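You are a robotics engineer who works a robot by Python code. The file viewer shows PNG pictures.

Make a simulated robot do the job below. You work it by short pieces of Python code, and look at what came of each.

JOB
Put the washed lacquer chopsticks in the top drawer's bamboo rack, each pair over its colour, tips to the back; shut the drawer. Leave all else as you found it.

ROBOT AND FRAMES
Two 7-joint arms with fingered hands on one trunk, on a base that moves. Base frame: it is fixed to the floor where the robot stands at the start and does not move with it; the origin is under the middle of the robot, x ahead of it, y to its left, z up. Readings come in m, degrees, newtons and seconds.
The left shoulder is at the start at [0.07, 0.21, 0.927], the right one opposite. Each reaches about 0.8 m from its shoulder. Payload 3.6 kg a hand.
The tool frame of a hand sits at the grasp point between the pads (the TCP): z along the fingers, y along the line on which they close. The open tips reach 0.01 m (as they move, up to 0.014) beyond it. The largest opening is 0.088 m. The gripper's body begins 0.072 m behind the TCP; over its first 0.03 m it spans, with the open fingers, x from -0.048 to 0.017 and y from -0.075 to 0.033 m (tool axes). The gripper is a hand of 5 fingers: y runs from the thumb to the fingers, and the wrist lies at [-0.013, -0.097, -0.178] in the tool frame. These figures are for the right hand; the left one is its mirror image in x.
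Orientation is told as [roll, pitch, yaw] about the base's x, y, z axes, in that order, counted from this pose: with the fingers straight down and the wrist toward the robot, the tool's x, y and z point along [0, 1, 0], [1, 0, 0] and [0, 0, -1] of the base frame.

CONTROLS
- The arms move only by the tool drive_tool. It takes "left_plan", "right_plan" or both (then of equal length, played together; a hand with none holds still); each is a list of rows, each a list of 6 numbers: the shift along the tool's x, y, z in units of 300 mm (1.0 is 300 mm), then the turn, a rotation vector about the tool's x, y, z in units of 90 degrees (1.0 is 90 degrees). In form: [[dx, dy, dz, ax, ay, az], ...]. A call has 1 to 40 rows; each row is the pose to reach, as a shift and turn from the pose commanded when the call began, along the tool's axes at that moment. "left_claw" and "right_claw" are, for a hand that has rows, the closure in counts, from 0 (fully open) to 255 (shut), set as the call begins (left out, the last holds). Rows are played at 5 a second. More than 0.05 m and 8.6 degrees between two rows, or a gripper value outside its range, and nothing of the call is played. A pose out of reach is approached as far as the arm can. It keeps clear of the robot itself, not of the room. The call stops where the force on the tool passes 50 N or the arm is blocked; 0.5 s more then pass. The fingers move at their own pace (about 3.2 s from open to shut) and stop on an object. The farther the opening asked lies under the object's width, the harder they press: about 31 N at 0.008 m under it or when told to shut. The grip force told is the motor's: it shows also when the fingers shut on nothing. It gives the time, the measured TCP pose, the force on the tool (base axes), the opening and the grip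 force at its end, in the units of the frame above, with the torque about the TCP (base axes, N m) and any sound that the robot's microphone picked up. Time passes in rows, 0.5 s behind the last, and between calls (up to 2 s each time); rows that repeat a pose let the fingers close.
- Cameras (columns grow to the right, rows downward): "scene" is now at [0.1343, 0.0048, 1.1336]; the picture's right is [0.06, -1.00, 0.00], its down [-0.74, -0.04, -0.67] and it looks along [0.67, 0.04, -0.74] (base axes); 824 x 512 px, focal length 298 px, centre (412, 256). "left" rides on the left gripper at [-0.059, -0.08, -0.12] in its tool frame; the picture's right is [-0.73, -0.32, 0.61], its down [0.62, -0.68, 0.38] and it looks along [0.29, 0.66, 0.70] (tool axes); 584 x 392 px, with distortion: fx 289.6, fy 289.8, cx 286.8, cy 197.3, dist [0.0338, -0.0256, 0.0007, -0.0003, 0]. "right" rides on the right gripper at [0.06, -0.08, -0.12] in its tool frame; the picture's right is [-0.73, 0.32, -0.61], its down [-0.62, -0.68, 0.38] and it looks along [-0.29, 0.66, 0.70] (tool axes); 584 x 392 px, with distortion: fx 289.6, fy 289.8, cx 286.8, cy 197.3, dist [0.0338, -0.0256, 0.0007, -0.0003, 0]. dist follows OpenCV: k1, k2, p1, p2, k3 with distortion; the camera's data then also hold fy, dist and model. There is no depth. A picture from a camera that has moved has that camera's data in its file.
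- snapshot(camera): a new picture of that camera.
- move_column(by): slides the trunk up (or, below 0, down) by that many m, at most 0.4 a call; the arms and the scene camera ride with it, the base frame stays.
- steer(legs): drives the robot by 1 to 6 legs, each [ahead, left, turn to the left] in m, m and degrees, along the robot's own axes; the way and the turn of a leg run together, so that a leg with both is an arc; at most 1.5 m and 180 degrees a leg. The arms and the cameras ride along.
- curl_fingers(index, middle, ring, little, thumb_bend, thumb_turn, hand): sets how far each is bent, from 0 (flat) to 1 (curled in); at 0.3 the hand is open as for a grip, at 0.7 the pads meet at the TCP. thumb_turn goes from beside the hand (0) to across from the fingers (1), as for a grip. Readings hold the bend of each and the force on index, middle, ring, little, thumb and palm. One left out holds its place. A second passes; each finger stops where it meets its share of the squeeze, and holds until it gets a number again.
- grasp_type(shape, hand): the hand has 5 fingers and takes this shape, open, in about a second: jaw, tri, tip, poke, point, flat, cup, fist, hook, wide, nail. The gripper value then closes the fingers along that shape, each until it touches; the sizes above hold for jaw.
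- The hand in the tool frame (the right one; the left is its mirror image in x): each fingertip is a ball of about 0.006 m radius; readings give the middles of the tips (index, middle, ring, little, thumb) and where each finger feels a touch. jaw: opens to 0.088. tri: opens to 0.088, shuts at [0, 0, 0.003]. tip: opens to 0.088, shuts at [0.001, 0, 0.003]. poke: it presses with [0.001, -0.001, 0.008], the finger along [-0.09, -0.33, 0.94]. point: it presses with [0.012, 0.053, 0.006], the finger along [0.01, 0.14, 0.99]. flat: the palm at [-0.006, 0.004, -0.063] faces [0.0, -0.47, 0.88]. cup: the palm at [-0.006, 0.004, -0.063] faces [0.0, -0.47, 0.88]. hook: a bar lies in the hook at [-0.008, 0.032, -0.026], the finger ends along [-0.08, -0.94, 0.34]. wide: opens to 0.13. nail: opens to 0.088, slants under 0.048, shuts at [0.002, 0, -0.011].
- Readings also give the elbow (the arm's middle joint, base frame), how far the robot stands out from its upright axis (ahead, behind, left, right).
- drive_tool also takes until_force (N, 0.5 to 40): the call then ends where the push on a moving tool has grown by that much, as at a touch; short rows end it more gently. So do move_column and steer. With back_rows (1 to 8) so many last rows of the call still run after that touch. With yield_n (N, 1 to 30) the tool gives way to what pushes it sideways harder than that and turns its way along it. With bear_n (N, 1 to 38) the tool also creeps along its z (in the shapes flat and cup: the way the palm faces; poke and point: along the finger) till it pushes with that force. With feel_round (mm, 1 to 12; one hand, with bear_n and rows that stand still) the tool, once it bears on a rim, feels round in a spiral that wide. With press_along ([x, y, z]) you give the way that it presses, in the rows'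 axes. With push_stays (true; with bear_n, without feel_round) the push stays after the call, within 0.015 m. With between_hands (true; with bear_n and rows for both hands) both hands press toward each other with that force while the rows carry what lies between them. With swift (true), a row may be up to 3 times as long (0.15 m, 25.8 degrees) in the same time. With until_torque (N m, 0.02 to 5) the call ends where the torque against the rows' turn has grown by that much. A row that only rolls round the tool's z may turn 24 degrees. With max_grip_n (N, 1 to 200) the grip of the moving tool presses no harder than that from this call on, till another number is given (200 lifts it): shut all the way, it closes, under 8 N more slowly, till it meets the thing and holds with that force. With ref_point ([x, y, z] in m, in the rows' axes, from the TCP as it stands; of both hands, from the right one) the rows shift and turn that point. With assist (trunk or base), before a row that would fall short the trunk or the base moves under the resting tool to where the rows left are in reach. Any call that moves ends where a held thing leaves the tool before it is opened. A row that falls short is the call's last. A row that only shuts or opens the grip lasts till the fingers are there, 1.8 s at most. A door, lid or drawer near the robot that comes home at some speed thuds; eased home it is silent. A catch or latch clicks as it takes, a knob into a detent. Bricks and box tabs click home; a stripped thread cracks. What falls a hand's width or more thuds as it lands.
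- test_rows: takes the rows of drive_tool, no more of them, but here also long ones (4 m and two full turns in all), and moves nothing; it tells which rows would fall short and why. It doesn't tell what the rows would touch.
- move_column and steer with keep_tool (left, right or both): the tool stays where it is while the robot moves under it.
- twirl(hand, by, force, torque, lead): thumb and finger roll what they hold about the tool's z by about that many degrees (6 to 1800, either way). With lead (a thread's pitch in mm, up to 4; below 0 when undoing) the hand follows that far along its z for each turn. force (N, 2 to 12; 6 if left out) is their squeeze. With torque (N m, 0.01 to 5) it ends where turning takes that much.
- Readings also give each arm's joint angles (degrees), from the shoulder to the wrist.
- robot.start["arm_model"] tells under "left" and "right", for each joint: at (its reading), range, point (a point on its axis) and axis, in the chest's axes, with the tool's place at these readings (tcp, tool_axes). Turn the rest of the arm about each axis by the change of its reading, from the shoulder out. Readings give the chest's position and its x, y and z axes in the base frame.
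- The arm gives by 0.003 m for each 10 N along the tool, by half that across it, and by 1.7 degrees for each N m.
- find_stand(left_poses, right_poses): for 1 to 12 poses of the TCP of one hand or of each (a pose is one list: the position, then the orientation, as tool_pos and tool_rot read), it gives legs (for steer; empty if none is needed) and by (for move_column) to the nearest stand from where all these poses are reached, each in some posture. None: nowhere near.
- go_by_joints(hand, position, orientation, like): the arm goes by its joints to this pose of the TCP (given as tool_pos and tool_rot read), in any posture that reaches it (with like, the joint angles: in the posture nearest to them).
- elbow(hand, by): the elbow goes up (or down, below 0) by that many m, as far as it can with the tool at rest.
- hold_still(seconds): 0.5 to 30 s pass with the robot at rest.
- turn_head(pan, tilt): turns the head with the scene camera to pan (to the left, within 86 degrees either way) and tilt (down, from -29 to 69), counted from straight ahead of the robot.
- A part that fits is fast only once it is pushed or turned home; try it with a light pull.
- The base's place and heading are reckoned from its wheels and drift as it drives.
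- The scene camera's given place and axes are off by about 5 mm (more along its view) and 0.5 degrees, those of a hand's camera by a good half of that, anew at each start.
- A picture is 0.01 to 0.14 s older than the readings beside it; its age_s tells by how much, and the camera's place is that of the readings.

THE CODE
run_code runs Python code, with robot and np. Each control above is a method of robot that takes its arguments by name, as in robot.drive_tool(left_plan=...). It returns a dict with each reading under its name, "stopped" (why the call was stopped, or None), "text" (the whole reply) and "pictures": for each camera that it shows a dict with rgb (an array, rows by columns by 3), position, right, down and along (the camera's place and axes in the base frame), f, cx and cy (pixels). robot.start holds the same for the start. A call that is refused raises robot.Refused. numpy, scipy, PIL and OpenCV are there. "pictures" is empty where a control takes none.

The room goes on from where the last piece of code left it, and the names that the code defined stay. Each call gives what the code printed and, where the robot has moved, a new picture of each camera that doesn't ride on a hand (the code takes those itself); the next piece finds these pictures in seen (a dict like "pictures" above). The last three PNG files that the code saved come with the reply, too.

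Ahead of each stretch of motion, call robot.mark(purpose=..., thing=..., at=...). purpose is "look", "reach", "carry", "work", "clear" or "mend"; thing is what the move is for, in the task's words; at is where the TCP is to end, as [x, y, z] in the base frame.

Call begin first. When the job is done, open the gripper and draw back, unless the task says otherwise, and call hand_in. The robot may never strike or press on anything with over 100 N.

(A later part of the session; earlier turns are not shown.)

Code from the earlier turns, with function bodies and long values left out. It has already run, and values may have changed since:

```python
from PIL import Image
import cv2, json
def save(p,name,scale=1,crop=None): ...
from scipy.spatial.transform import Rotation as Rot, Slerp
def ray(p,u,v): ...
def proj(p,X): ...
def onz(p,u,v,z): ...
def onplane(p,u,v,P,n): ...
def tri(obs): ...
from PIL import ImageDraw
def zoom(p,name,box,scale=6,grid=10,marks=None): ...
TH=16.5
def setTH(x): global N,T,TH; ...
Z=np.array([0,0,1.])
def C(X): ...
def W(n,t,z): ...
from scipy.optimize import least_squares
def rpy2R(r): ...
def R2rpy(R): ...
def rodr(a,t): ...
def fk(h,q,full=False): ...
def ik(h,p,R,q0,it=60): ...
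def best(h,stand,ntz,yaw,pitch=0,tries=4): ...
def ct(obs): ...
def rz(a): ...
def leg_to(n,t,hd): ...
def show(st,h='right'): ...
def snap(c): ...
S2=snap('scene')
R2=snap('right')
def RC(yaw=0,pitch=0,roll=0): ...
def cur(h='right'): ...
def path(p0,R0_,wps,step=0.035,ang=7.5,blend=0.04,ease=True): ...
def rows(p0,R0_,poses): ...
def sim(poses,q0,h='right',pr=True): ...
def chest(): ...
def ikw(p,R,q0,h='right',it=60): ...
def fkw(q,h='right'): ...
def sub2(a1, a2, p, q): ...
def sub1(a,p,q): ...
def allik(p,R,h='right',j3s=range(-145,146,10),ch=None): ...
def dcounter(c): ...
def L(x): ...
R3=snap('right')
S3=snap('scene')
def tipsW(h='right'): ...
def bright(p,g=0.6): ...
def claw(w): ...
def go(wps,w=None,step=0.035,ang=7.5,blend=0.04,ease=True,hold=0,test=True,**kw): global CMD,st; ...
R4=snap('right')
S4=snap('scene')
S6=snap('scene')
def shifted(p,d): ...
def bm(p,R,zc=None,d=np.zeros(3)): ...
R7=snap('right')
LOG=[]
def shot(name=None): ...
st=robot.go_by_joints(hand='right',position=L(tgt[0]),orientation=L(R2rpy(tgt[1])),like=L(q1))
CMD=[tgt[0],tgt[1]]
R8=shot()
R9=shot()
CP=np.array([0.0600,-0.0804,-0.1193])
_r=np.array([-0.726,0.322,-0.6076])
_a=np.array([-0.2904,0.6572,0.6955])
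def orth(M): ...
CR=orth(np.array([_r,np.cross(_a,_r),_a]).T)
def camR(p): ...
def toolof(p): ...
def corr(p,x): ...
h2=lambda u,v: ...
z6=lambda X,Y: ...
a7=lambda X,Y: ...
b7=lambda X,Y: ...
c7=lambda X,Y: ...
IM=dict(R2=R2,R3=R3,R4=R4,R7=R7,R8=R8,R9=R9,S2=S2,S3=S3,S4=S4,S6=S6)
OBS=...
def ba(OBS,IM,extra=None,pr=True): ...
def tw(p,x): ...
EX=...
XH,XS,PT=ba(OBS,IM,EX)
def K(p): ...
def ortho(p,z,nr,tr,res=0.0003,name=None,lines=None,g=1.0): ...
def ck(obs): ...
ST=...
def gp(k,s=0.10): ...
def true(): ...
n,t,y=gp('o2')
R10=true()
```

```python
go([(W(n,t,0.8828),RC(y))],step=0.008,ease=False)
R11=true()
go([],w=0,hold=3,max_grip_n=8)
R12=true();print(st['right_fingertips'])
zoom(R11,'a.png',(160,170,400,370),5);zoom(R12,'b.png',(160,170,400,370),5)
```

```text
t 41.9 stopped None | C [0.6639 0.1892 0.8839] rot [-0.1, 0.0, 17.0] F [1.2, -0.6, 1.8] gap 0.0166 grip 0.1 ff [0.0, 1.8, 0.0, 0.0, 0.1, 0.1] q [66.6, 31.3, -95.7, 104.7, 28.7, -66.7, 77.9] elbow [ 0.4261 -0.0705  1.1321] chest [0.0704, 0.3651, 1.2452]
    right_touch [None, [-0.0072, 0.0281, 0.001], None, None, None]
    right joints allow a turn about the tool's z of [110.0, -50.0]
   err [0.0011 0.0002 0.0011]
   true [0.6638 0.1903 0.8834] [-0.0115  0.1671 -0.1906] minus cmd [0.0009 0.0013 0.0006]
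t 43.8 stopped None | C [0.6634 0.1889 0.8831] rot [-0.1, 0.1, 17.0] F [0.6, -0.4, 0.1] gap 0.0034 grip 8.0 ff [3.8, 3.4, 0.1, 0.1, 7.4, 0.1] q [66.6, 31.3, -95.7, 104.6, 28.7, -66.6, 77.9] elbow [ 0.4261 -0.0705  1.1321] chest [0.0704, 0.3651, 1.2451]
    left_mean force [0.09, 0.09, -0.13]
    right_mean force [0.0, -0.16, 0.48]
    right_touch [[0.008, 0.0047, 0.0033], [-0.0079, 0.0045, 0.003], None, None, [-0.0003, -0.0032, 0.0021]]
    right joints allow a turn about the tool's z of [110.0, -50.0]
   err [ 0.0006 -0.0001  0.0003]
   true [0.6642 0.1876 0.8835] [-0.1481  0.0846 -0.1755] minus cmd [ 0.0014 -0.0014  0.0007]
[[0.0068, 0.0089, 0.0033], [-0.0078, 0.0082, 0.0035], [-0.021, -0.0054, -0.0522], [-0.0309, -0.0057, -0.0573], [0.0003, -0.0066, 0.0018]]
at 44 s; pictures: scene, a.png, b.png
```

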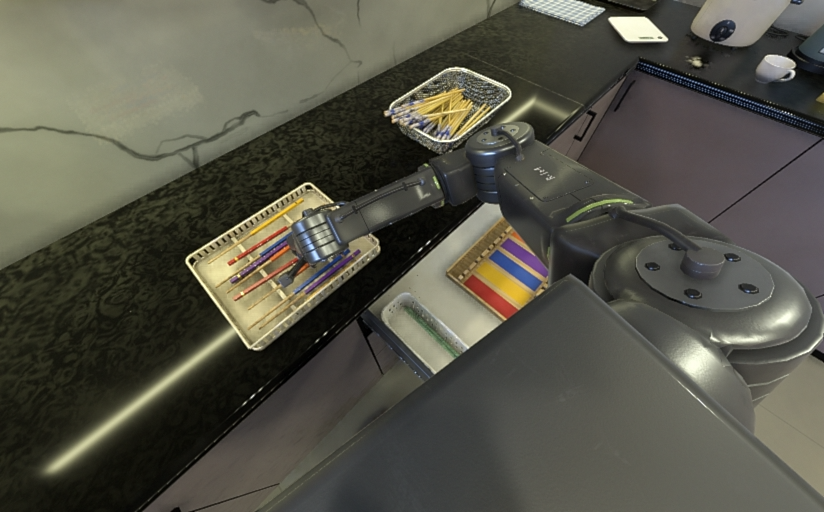

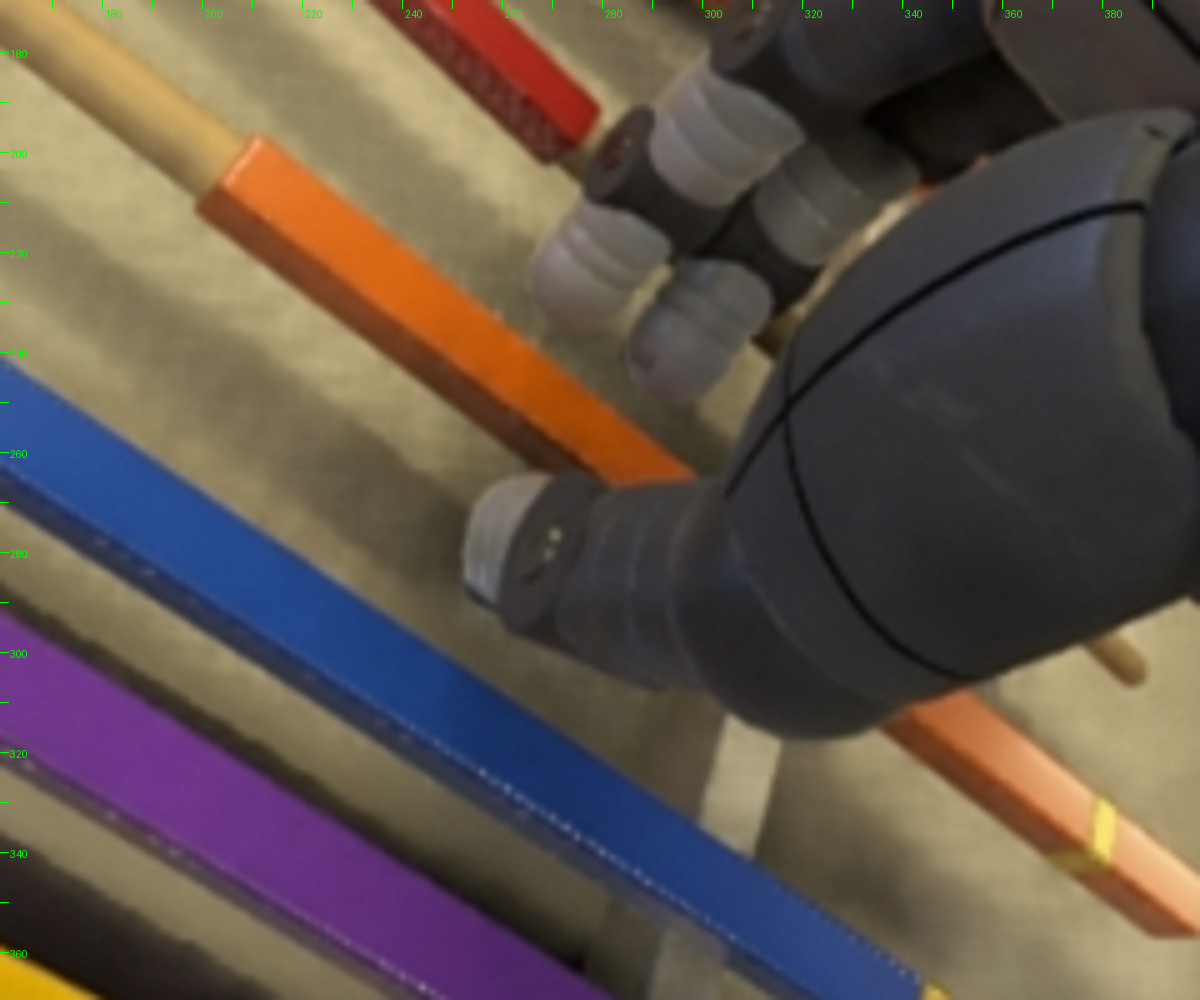

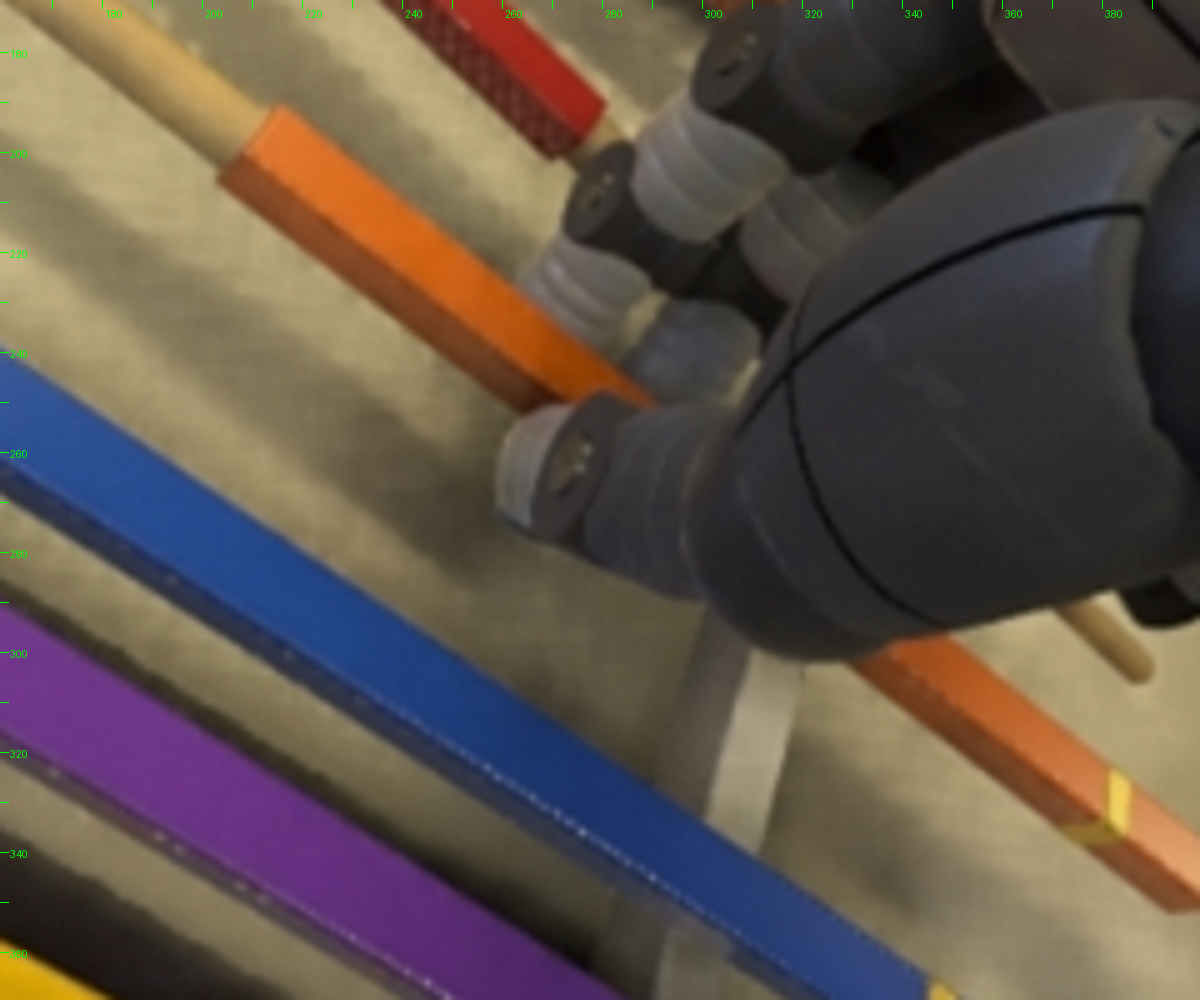

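```python
robot.mark(purpose='carry',thing='orange lacquer chopstick',at=L(W(0.34,-0.352,0.693)))
go([(W(n,t,0.94),RC(y)),(W(0.61,0.0,0.945),RC(-20)),(W(0.47,-0.2,0.925),RC(-62)),(W(0.34,-0.33,0.89),RC(-88)),(W(0.34,-0.352,0.77),RC(-90))],step=0.04,blend=0.035)
R13=true();S13=snap('scene');save(R13,'a.png',2)
```

```text
t 45.1 stopped stopped in row 5 (right hand): the held thing left the tool; the commanded pose is now the measured one | C [0.6413 0.1092 0.9406] rot [0.3, -0.2, 9.0] F [-0.1, -0.2, 0.0] gap 0.0 grip 2.5 ff [0.0, 0.0, 0.0, 0.0, 0.0, 0.0] q [71.4, 46.2, -92.6, 117.2, 34.1, -71.5, 79.1] elbow [ 0.3827 -0.1313  1.1666] chest [0.0697, 0.3639, 1.2442]
    right joints allow a turn about the tool's z of [120.0, -160.0]
    stopped in row 5 (right hand) the held thing left the tool; the commanded pose is now the measured one
   err [0.3013 0.4612 0.1706]
   true [0.6413 0.1085 0.939 ] [ 0.2603 -0.1811 -8.1104] minus cmd [ 0.0001 -0.0007 -0.0016]
at 45 s; pictures: scene, a.png
```

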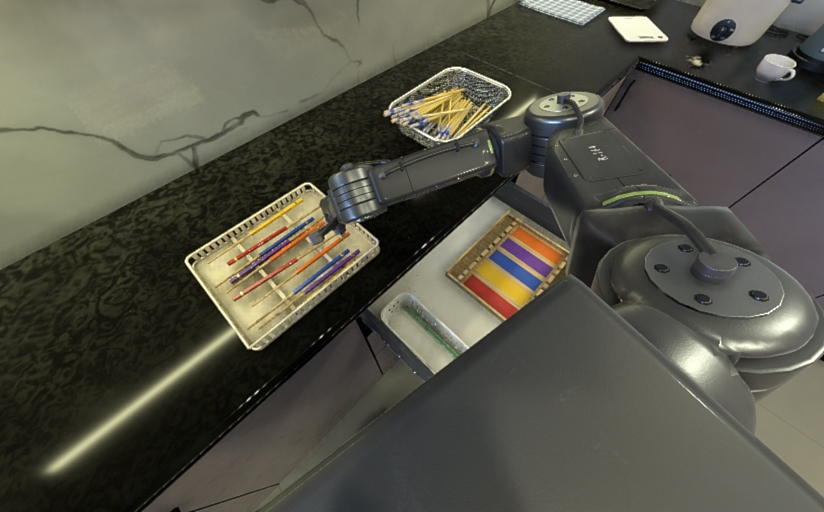

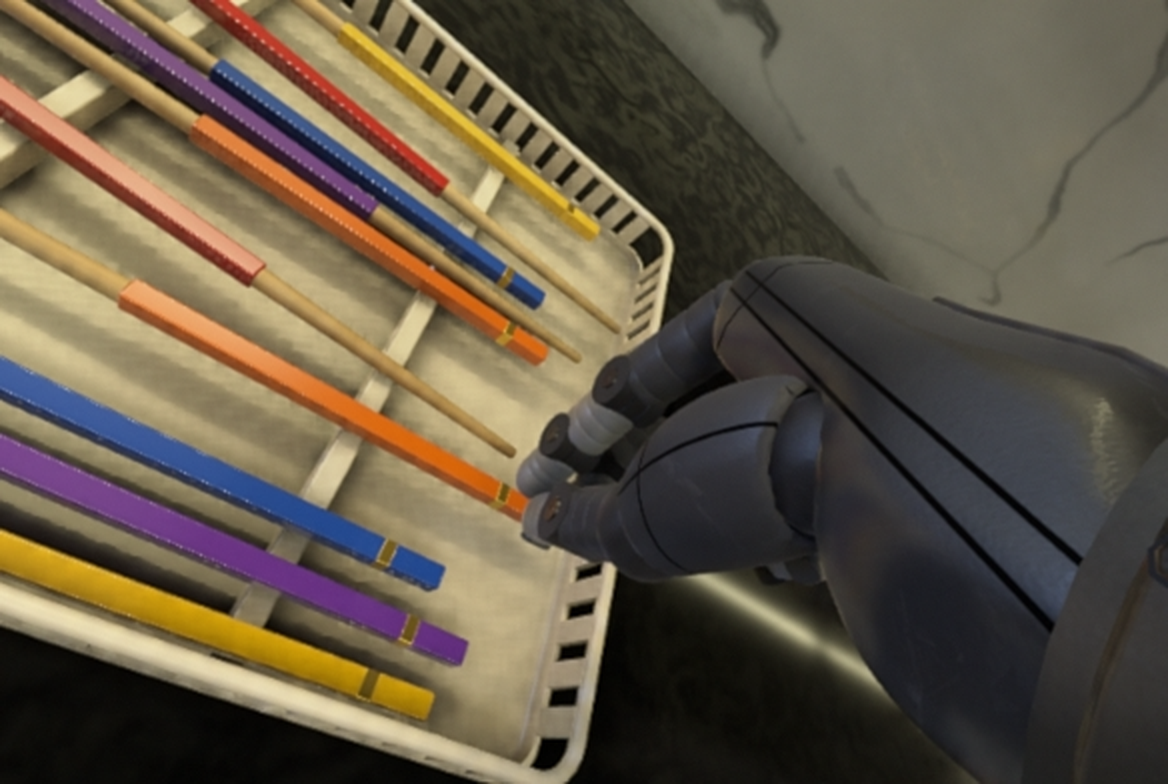

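```python
print(st['right_fingertips'],st['right_bend'],R12['st']['right_bend']);print([k for k in st if 'sound' in k]); print(st['text'][:300])
ims=[ortho(r,0.882,(0.62,0.72),(0.06,0.32),res=0.0002) for r in (R11,R12,R13)]
Image.fromarray(np.vstack(ims)).save('a.png')
def tipmarks(r):
    s=r['st'];pts=[s['right_fingertips'][i] for i in (0,1,4)]+[x for x in s.get('right_touch',[]) if x]
    return proj(K(r),[tw(r,x) for x in pts])
zoom(bright(R12,.7),'b.png',(230,190,330,290),10,marks=tipmarks(R12));zoom(bright(R13,.7),'c.png',(230,190,330,290),10,marks=tipmarks(R13))
```

```text
[[0.0061, 0.0039, 0.0039], [-0.0069, 0.0044, 0.0035], [-0.0208, -0.0056, -0.0471], [-0.0305, -0.0069, -0.0516], [0.0002, -0.0043, 0.0032]] [0.7, 0.7, 0.95, 0.96, 0.7, 1.0] [0.67, 0.68, 1.0, 1.0, 0.69, 1.0]
[]
clock: 45.1
left_tool_pos: [0.5402, 0.6783, 1.2267]
left_tool_rot: [0.0, 0.2, 6.7]
left_force: [-0.8, -0.5, -0.1]
left_wrist_torque: [0.01, -0.02, -0.02]
left_finger_gap: 0.0879
left_grip_force: 0.0
left_shape: jaw
left_bend: [0.3, 0.3, 0.3, 0.3, 0.3, 0.97]
left_finger forces: [0.1, 0.1, 0.0, 0.0, 0
at 45 s; pictures: a.png, b.png, c.png
```

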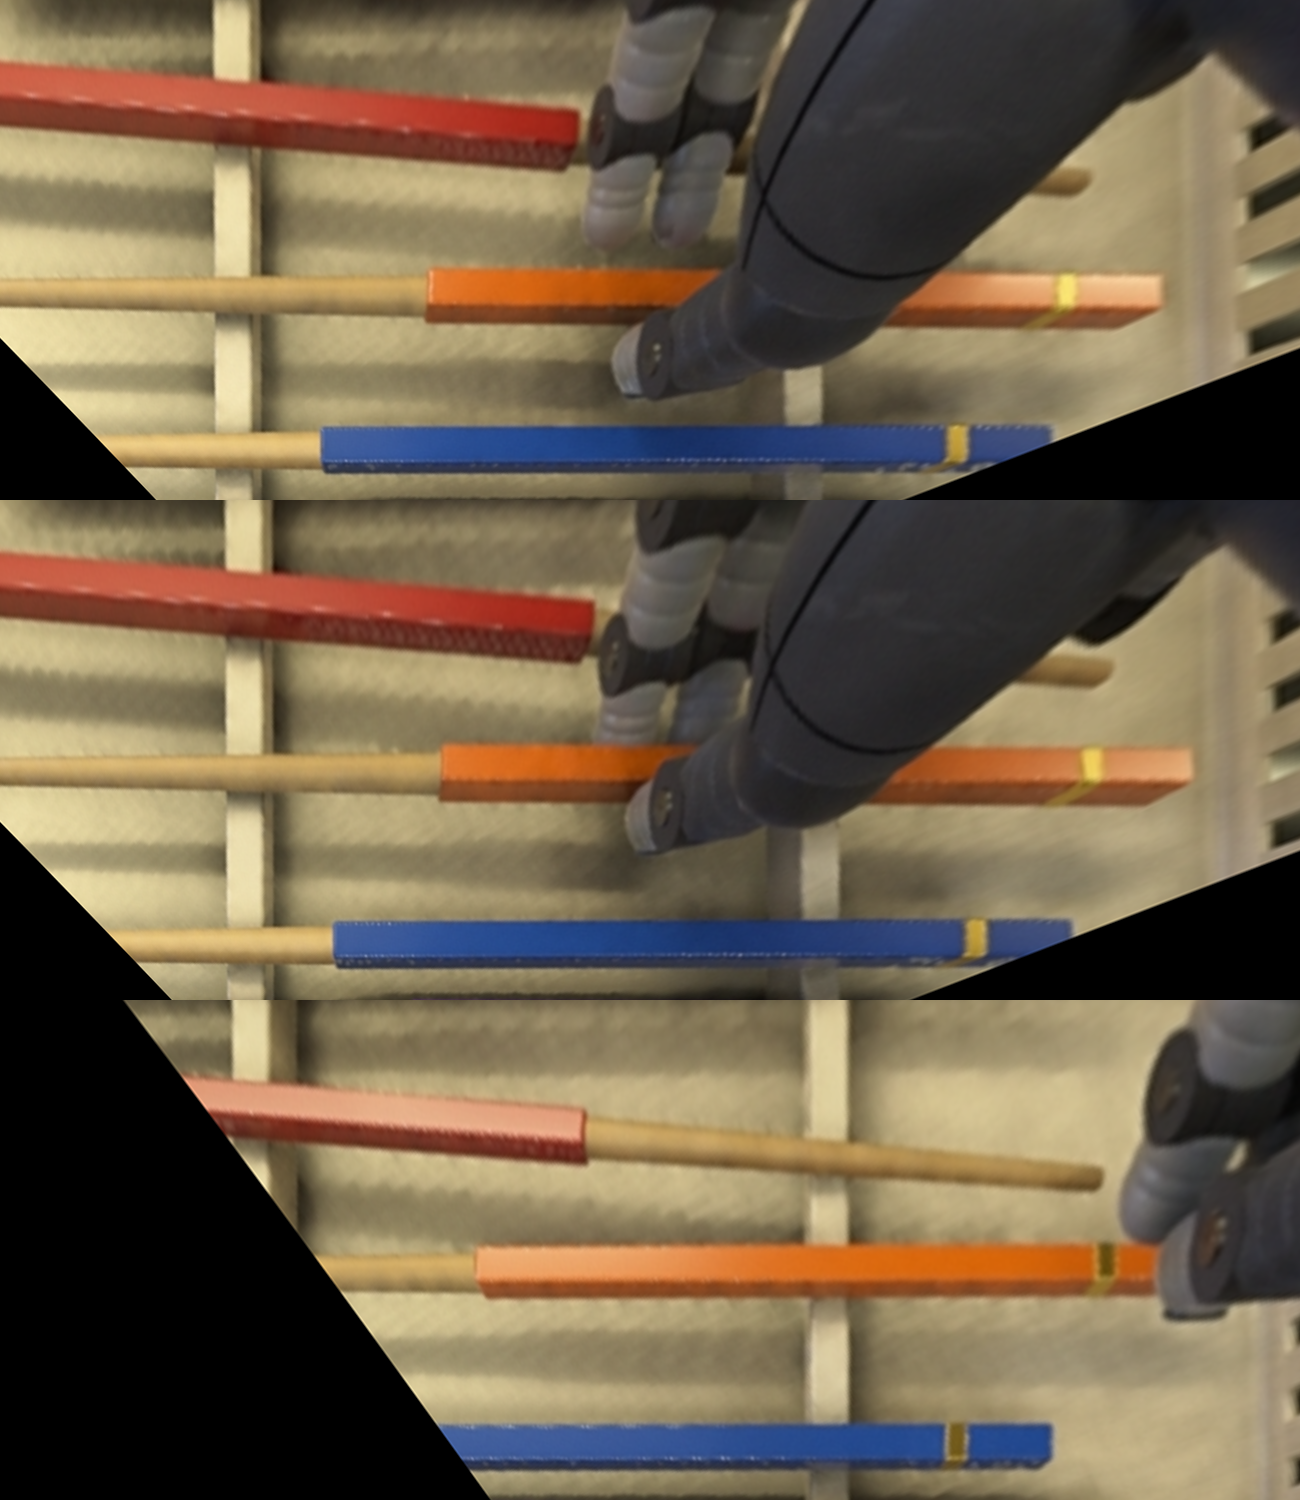

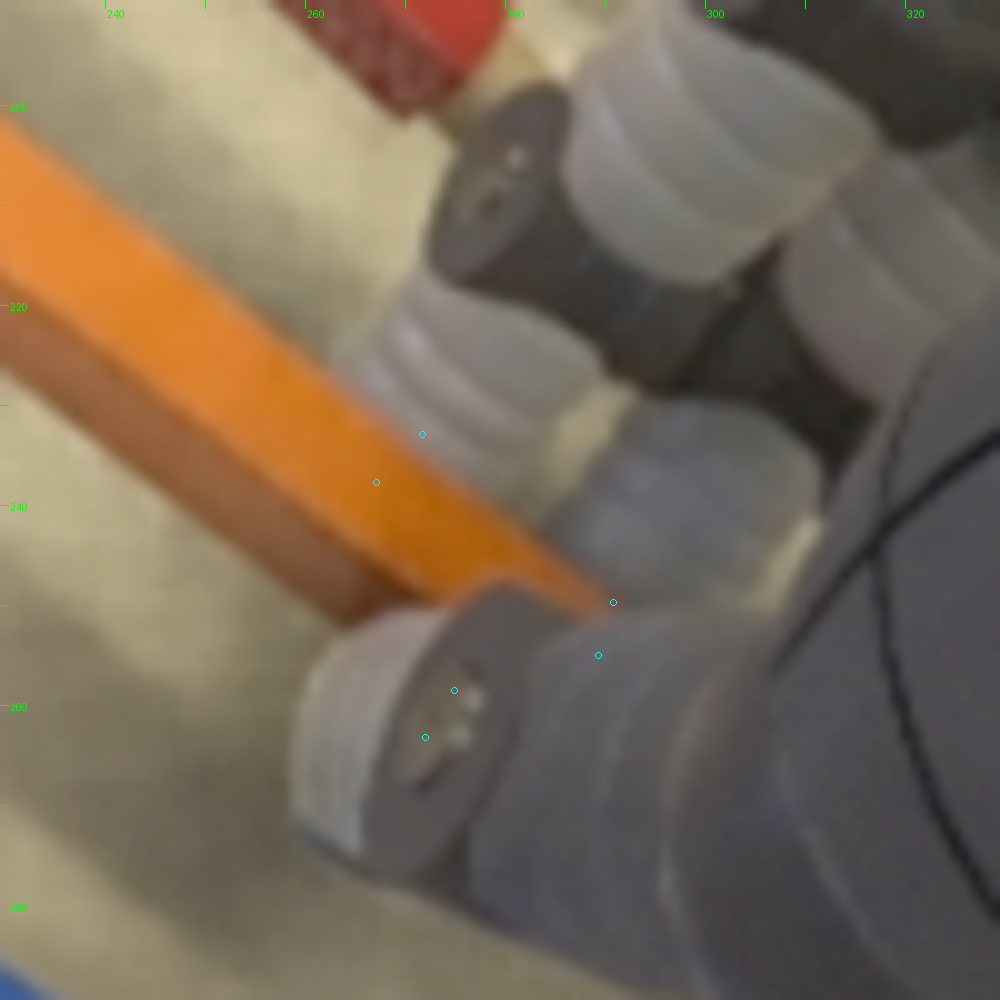

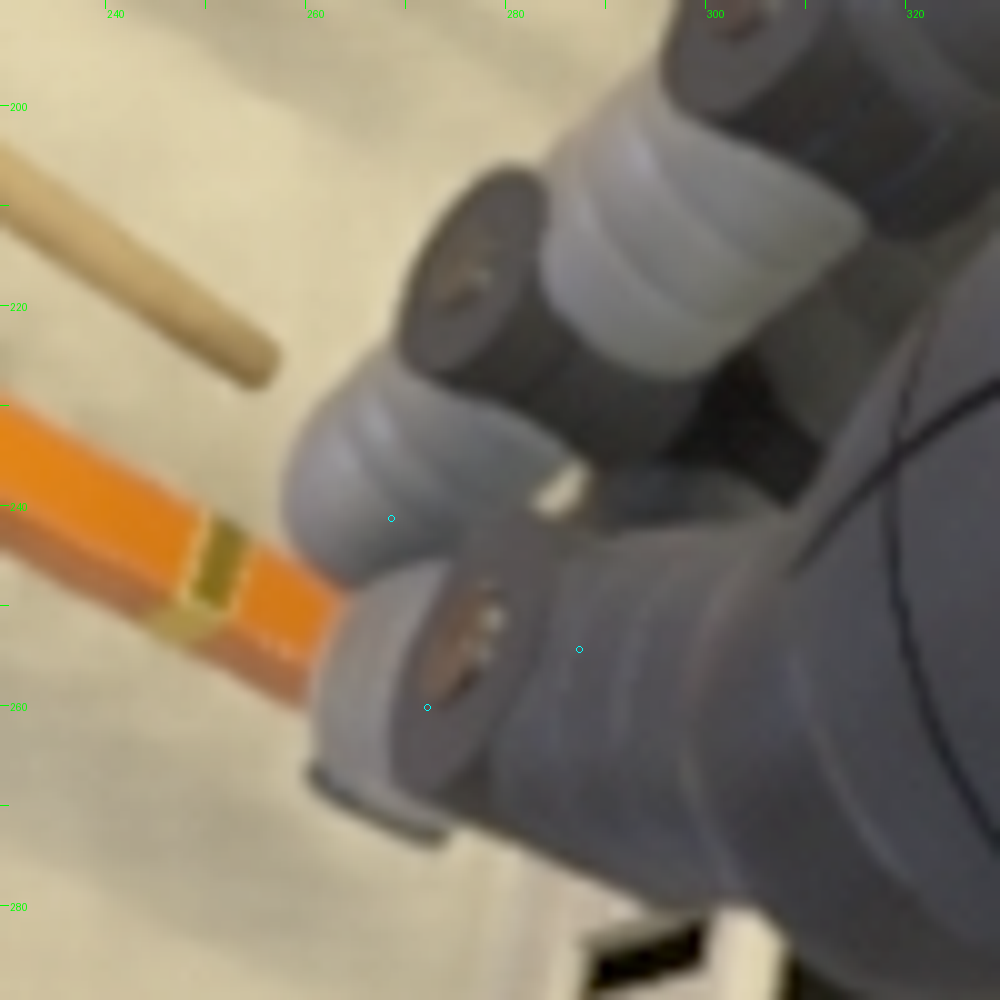

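```python
ST['o2']=((0.6675,0.080),(0.667,0.225))
n,t,y=gp('r2',0.105);print(n,t,y)
robot.mark(purpose='mend',thing='red lacquer chopstick',at=L(W(n,t,0.882)))
PIT=-6
go([(W(n-0.002,t-0.01,0.925),RC(y,PIT)),(W(n,t,0.90),RC(y,PIT)),(W(n,t,0.895),RC(y,PIT))],w=0.016,step=0.025,blend=0.015)
R14=true()
ortho(R14,0.8835,(0.62,0.80),(0.10,0.38),res=0.0002,name='a.png');
```

```text
0.698198481682768 0.24432868208707476 -4.534656066271836
t 47.3 stopped None | C [0.696  0.2427 0.8932] rot [-0.2, -5.7, 12.9] F [0.7, -0.5, -0.4] gap 0.0172 grip 0.0 ff [0.1, 0.0, 0.0, 0.1, 0.1, 0.0] q [66.6, 20.2, -95.4, 97.4, 22.5, -72.0, 85.1] elbow [ 0.4528 -0.0203  1.1222] chest [0.0702, 0.3655, 1.2439]
    right joints allow a turn about the tool's z of [90.0, -60.0]
   err [-0.0022 -0.0016 -0.0018]
   true [0.6973 0.243  0.8922] [-0.1832 -5.7675 -4.2009] minus cmd [-0.0009 -0.0013 -0.0028]
at 47 s; pictures: scene, a.png
```

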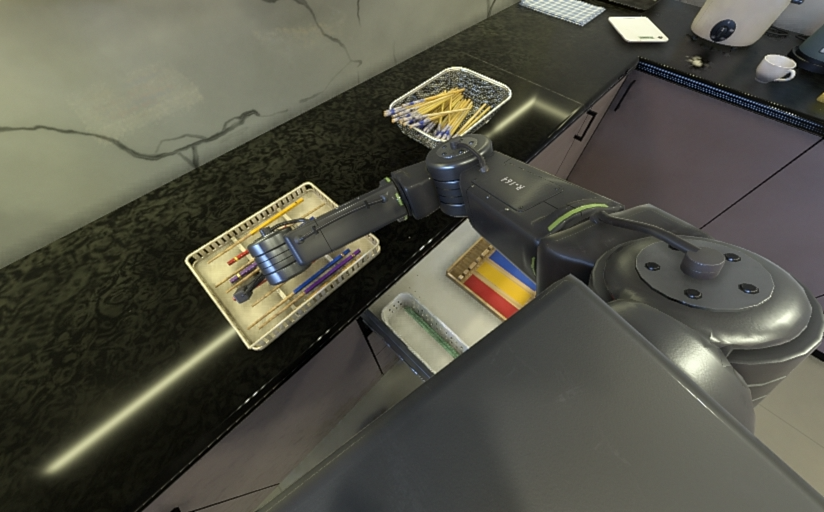

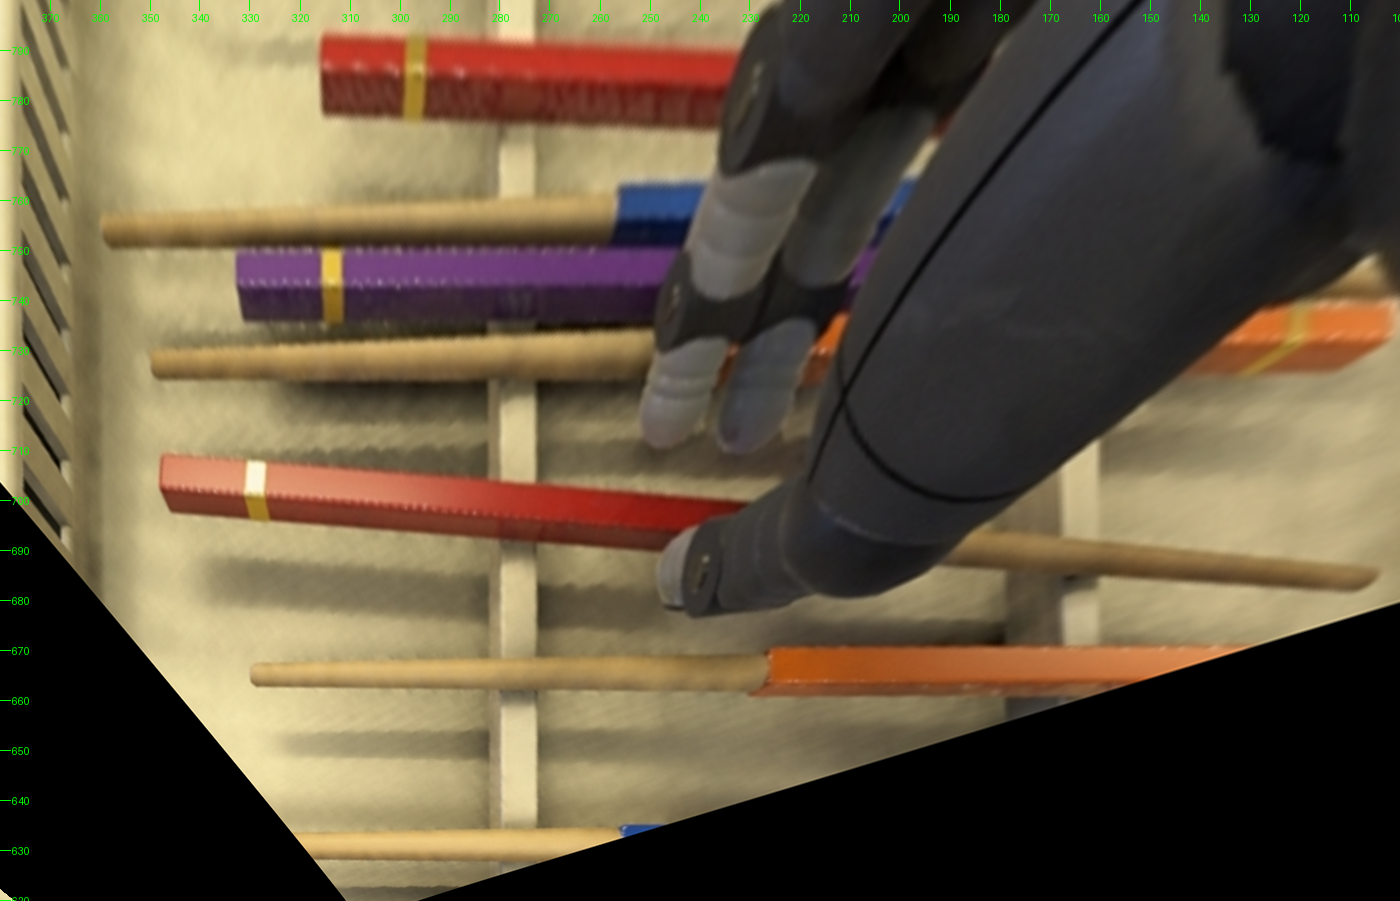

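```python
def resync():
    global CMD
    p1,R1_=cur();p2,R2_=toolof(LOG[-1]);CMD=[(p1+p2)/2,orth(R1_+R2_)]
resync()
go([(W(0.6975,t,0.8814),RC(y,PIT))],step=0.008,ease=False)
R15=true()
go([],w=0,hold=2,max_grip_n=5)
R16=true();print(st['right_fingertips'])
robot.mark(purpose='carry',thing='red lacquer chopstick',at=L(W(0.345,-0.137,0.693)))
go([(W(0.6975,t,0.915),RC(y,PIT))],step=0.008)
R17=true();print(st['right_fingertips'])
def strip(rs,name,box=(0,20,440,392),sc=2):
    ims=[np.array(Image.fromarray(r['rgb']).crop(box).resize(((box[2]-box[0])*sc,(box[3]-box[1])*sc),Image.BICUBIC)) for r in rs]
    Image.fromarray(np.hstack(ims)).save(name)
strip([R15,R16,R17],'a.png',(215,180,325,300),5);strip([R16,R17],'b.png')
```

```text
t 48.3 stopped None | C [0.6984 0.2445 0.8828] rot [0.2, -6.2, 12.4] F [1.1, 0.6, -1.5] gap 0.0172 grip 0.1 ff [0.0, 0.0, 0.0, 0.1, 0.1, 0.0] q [65.4, 19.5, -95.6, 95.7, 21.1, -71.0, 85.8] elbow [ 0.4545 -0.0152  1.1171] chest [0.0702, 0.3655, 1.2439]
    right joints allow a turn about the tool's z of [90.0, -60.0]
   err [0.0009 0.0002 0.0014]
   true [0.6997 0.2446 0.8831] [ 0.1638 -6.1555 -4.7872] minus cmd [0.0022 0.0003 0.0017]
t 50.5 stopped None | C [0.698  0.2447 0.8828] rot [0.3, -6.3, 12.4] F [0.6, 0.5, 1.3] gap 0.0015 grip 4.7 ff [3.0, 2.8, 0.1, 0.1, 5.5, 0.0] q [65.4, 19.5, -95.6, 95.8, 21.0, -71.0, 85.9] elbow [ 0.4545 -0.0152  1.1171] chest [0.07, 0.3656, 1.2439]
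    left_mean force [-0.1, 0.12, 0.04]
    right_mean force [-0.04, -0.16, 0.77]
    right_touch [[0.0066, 0.0016, 0.0029], [-0.0084, 0.0032, 0.0026], None, None, [0.0002, -0.0049, 0.0023]]
    right joints allow a turn about the tool's z of [90.0, -60.0]
   err [0.0005 0.0004 0.0014]
   true [0.6993 0.2449 0.8831] [ 0.1728 -6.1745 -4.7795] minus cmd [0.0018 0.0005 0.0017]
[[0.0071, 0.0065, 0.0039], [-0.0082, 0.0076, 0.0033], [-0.0213, -0.0055, -0.0526], [-0.0302, -0.005, -0.057], [0.0003, -0.0091, 0.0023]]
t 52.2 stopped None | C [0.6986 0.2447 0.9157] rot [0.1, -6.1, 12.4] F [-0.1, -0.2, -0.4] gap 0.0014 grip 5.6 ff [2.8, 2.5, 0.1, 0.0, 5.3, 0.1] q [67.8, 20.3, -93.2, 99.4, 24.1, -74.6, 84.1] elbow [ 0.4599 -0.0212  1.1327] chest [0.0702, 0.3654, 1.2439]
    right_touch [[0.0067, 0.0014, 0.0026], [-0.0085, 0.0023, 0.0033], None, None, [0.0009, -0.0046, 0.0023]]
    right joints allow a turn about the tool's z of [90.0, -60.0]
   err [0.0011 0.0003 0.0007]
   true [0.7002 0.245  0.9157] [ 0.1831 -6.1102 -4.6918] minus cmd [0.0027 0.0006 0.0007]
[[0.0071, 0.0065, 0.0039], [-0.0082, 0.0076, 0.0033], [-0.0213, -0.0055, -0.0526], [-0.0303, -0.0054, -0.058], [0.0003, -0.0102, 0.0031]]
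at 52 s; pictures: scene, a.png, b.png
```

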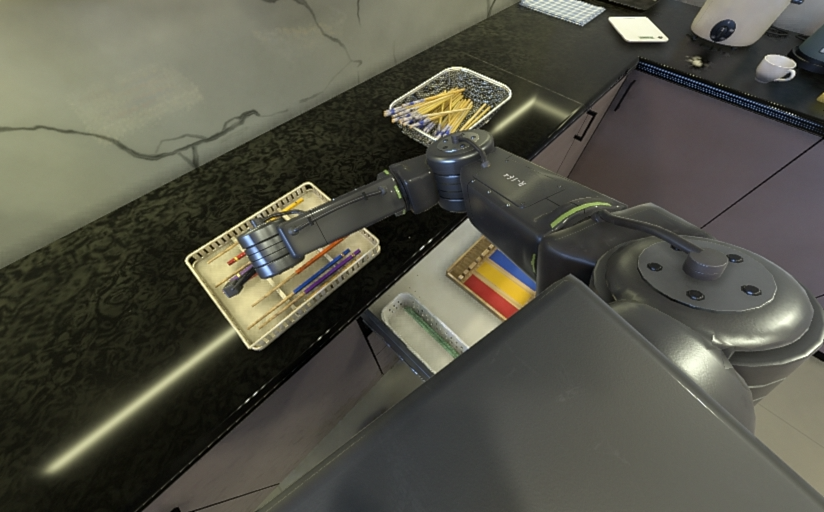

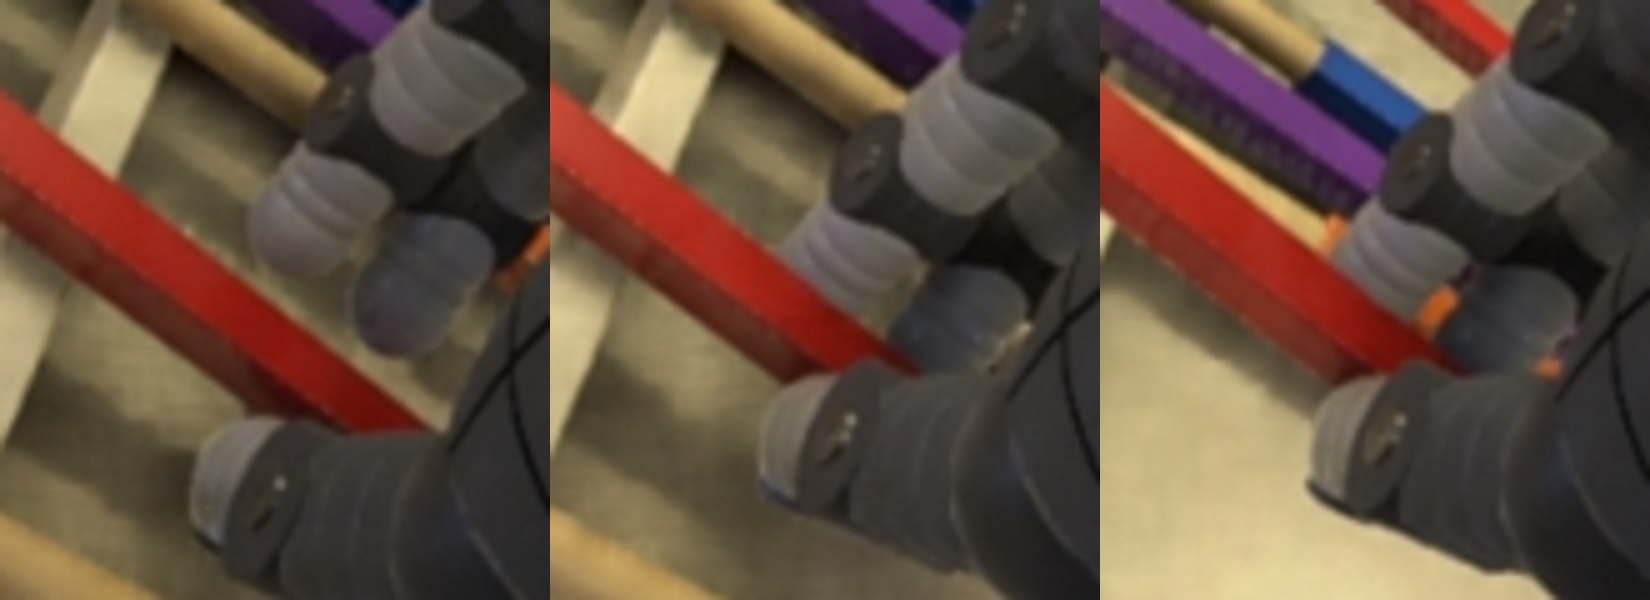

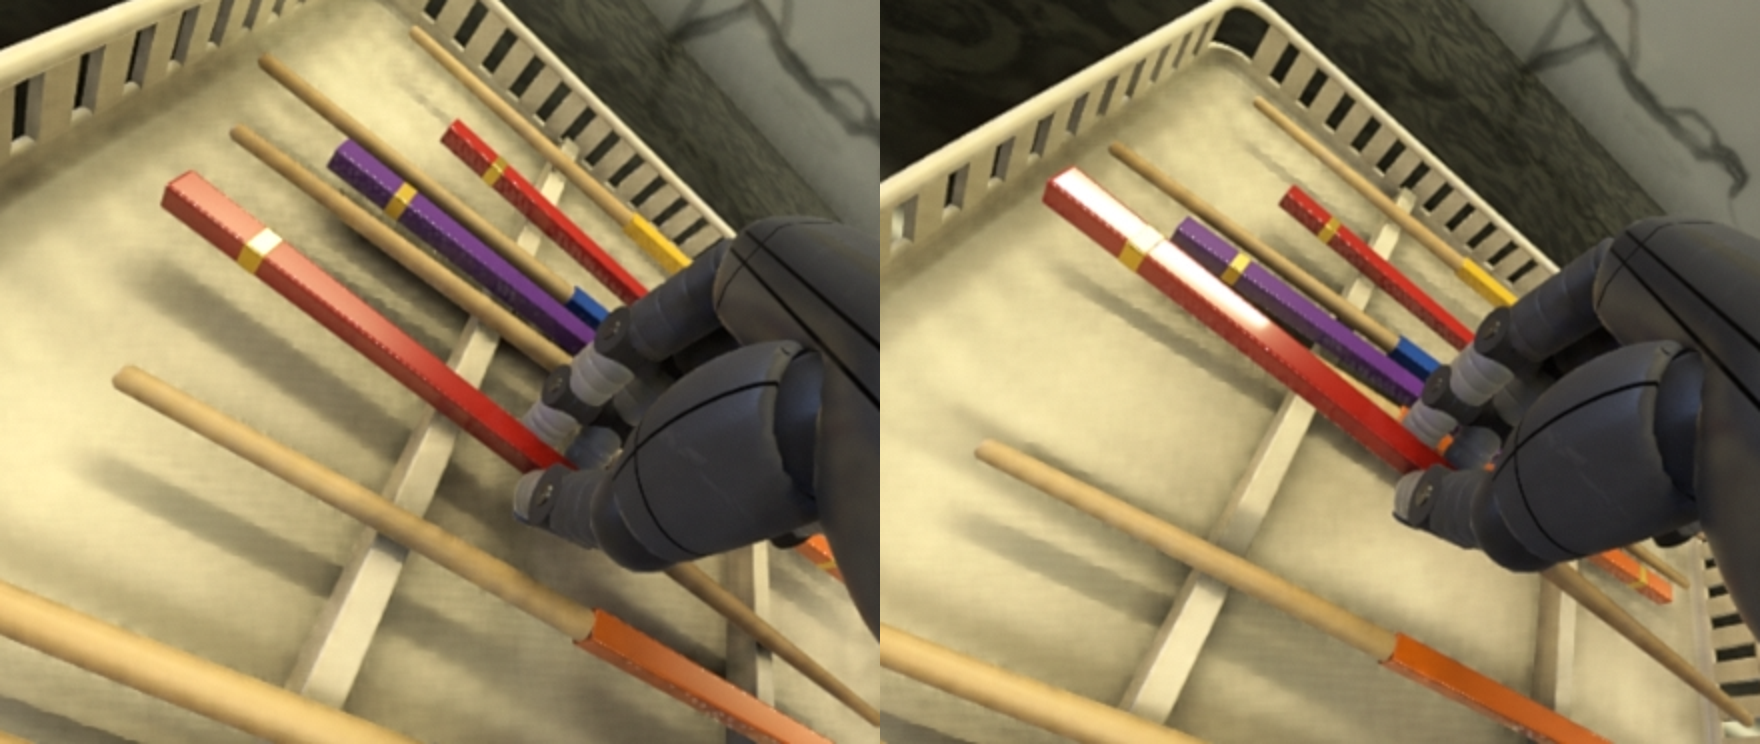

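```python
def path(p0,R0_,wps,step=0.035,ang=7.5,blend=0.04,ease=True):
    Ps=[np.array(p0)]+[np.array(w[0]) for w in wps];Rs=[R0_]+[w[1] for w in wps]
    c=[0]
    for i in range(1,len(Ps)):
        a=np.degrees(Rot.from_matrix(Rs[i]@Rs[i-1].T).magnitude())
        c.append(c[-1]+max(np.linalg.norm(Ps[i]-Ps[i-1])/step,a/ang,1e-3))
    c=np.array(c);sl=Slerp(c,Rot.from_matrix(np.array(Rs)));Ps=np.array(Ps)
    lin=lambda s: np.array([np.interp(s,c,Ps[:,k]) for k in range(3)])
    Lc=c[-1];e=int(ease)
    for n in range(1,200):
        i=np.arange(n);v=np.minimum(1,np.minimum(i+1,n-i)/(e+1))
        if v.sum()>=Lc-1e-6: break
    ss=np.minimum(np.cumsum(v)/v.sum()*Lc,Lc);out=[]
    for s in ss:
        b=min(blend/step,s,Lc-s);xs=np.clip(np.linspace(s-b,s+b,9),0,Lc)
        out.append((np.mean([lin(x) for x in xs],0),sl(xs).mean().as_matrix()))
    return out
CMD[0]=CMD[0]+W(0.001,0.0003,0.001)
go([(W(0.685,0.20,0.94),RC(0,PIT)),(W(0.60,0.03,0.94),RC(32,PIT)),(W(0.42,-0.10,0.92),RC(76,PIT)),(W(0.345,-0.137,0.89),RC(90,PIT)),(W(0.345,-0.137,0.76),RC(90,PIT))],step=0.03,ang=6,blend=0.035,ease=4)
R18=true();S18=snap('scene');print(st['right_fingertips']);save(R18,'a.png',2)
```

```text
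t 58.1 stopped None | C [ 0.3431 -0.1375  0.7574] rot [-0.4, -6.0, 107.0] F [-0.4, -0.4, 0.0] gap 0.0031 grip 5.6 ff [2.6, 2.7, 0.0, 0.0, 5.2, 0.1] q [52.1, 76.8, -113.0, 77.0, 150.9, -55.3, -144.6] elbow [ 0.2179 -0.1943  1.1755] chest [0.069, 0.3625, 1.2439]
    right_touch [[0.0071, 0.0022, 0.0041], [-0.0086, 0.0026, 0.0033], None, None, [0.0006, -0.0052, 0.0031]]
    right joints allow a turn about the tool's z of [20.0, -90.0]
   err [-0.0019 -0.0005 -0.0026]
   true [ 0.3454 -0.1371  0.758 ] [-0.4663 -5.9735 89.7722] minus cmd [ 0.0004 -0.0001 -0.002 ]
[[0.0071, 0.0065, 0.0039], [-0.0082, 0.0076, 0.0033], [-0.0217, -0.0041, -0.0531], [-0.0303, -0.0054, -0.058], [-0.0005, -0.0099, 0.0022]]
at 58 s; pictures: scene, a.png
```

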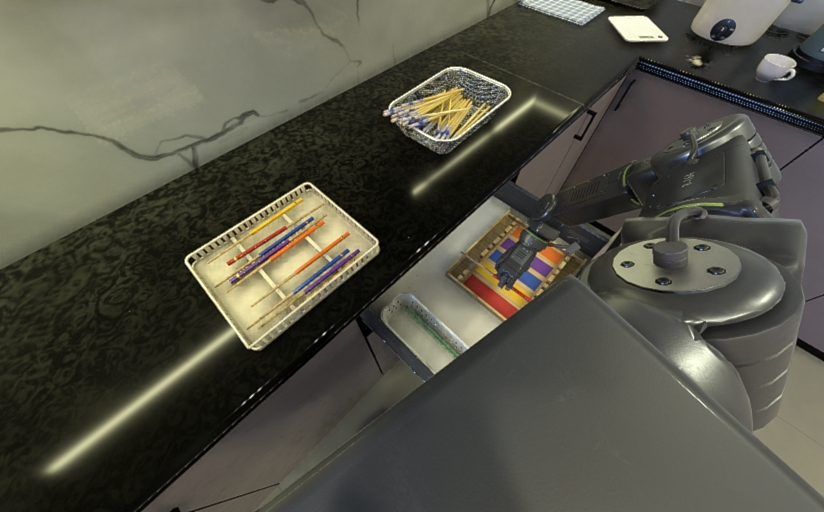

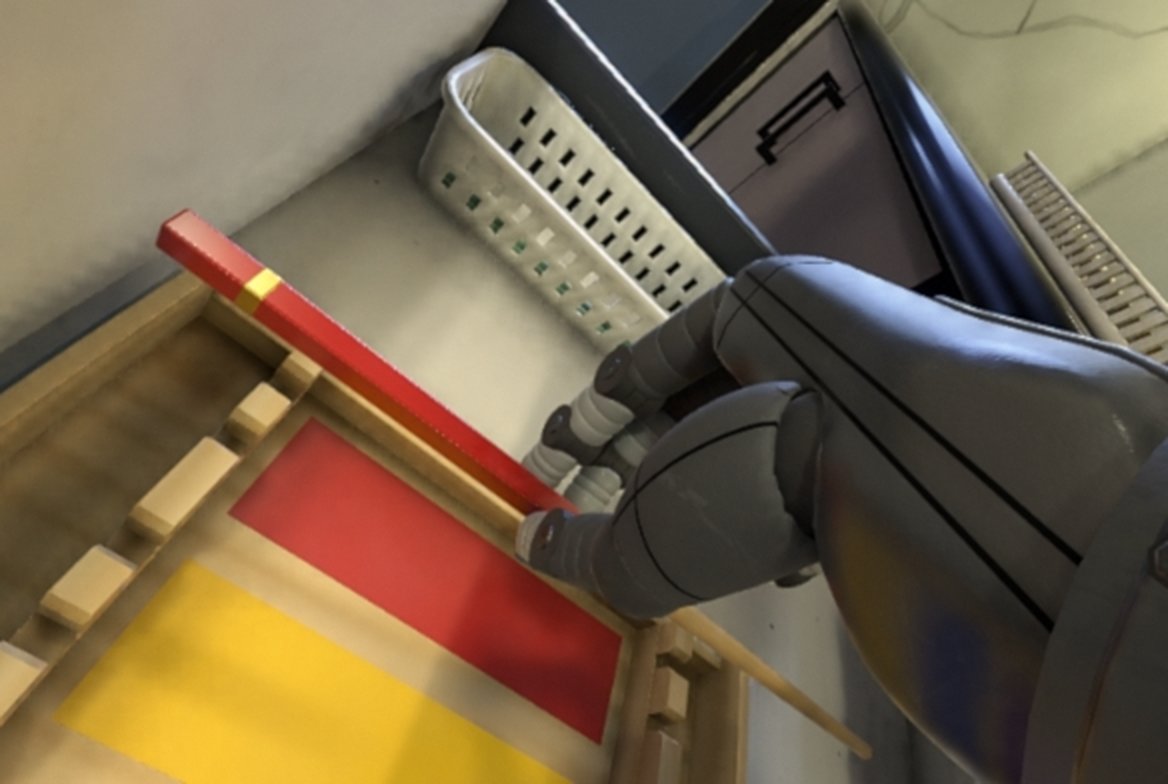

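```python
zoom(bright(R18,.8),'a.png',(0,95,200,375),5)
zoom(bright(R18,.8),'b.png',(280,290,450,392),8)
zoom(bright(S18,.8),'c.png',(440,230,560,330),11)
```

```text
at 58 s; pictures: a.png, b.png, c.png
```

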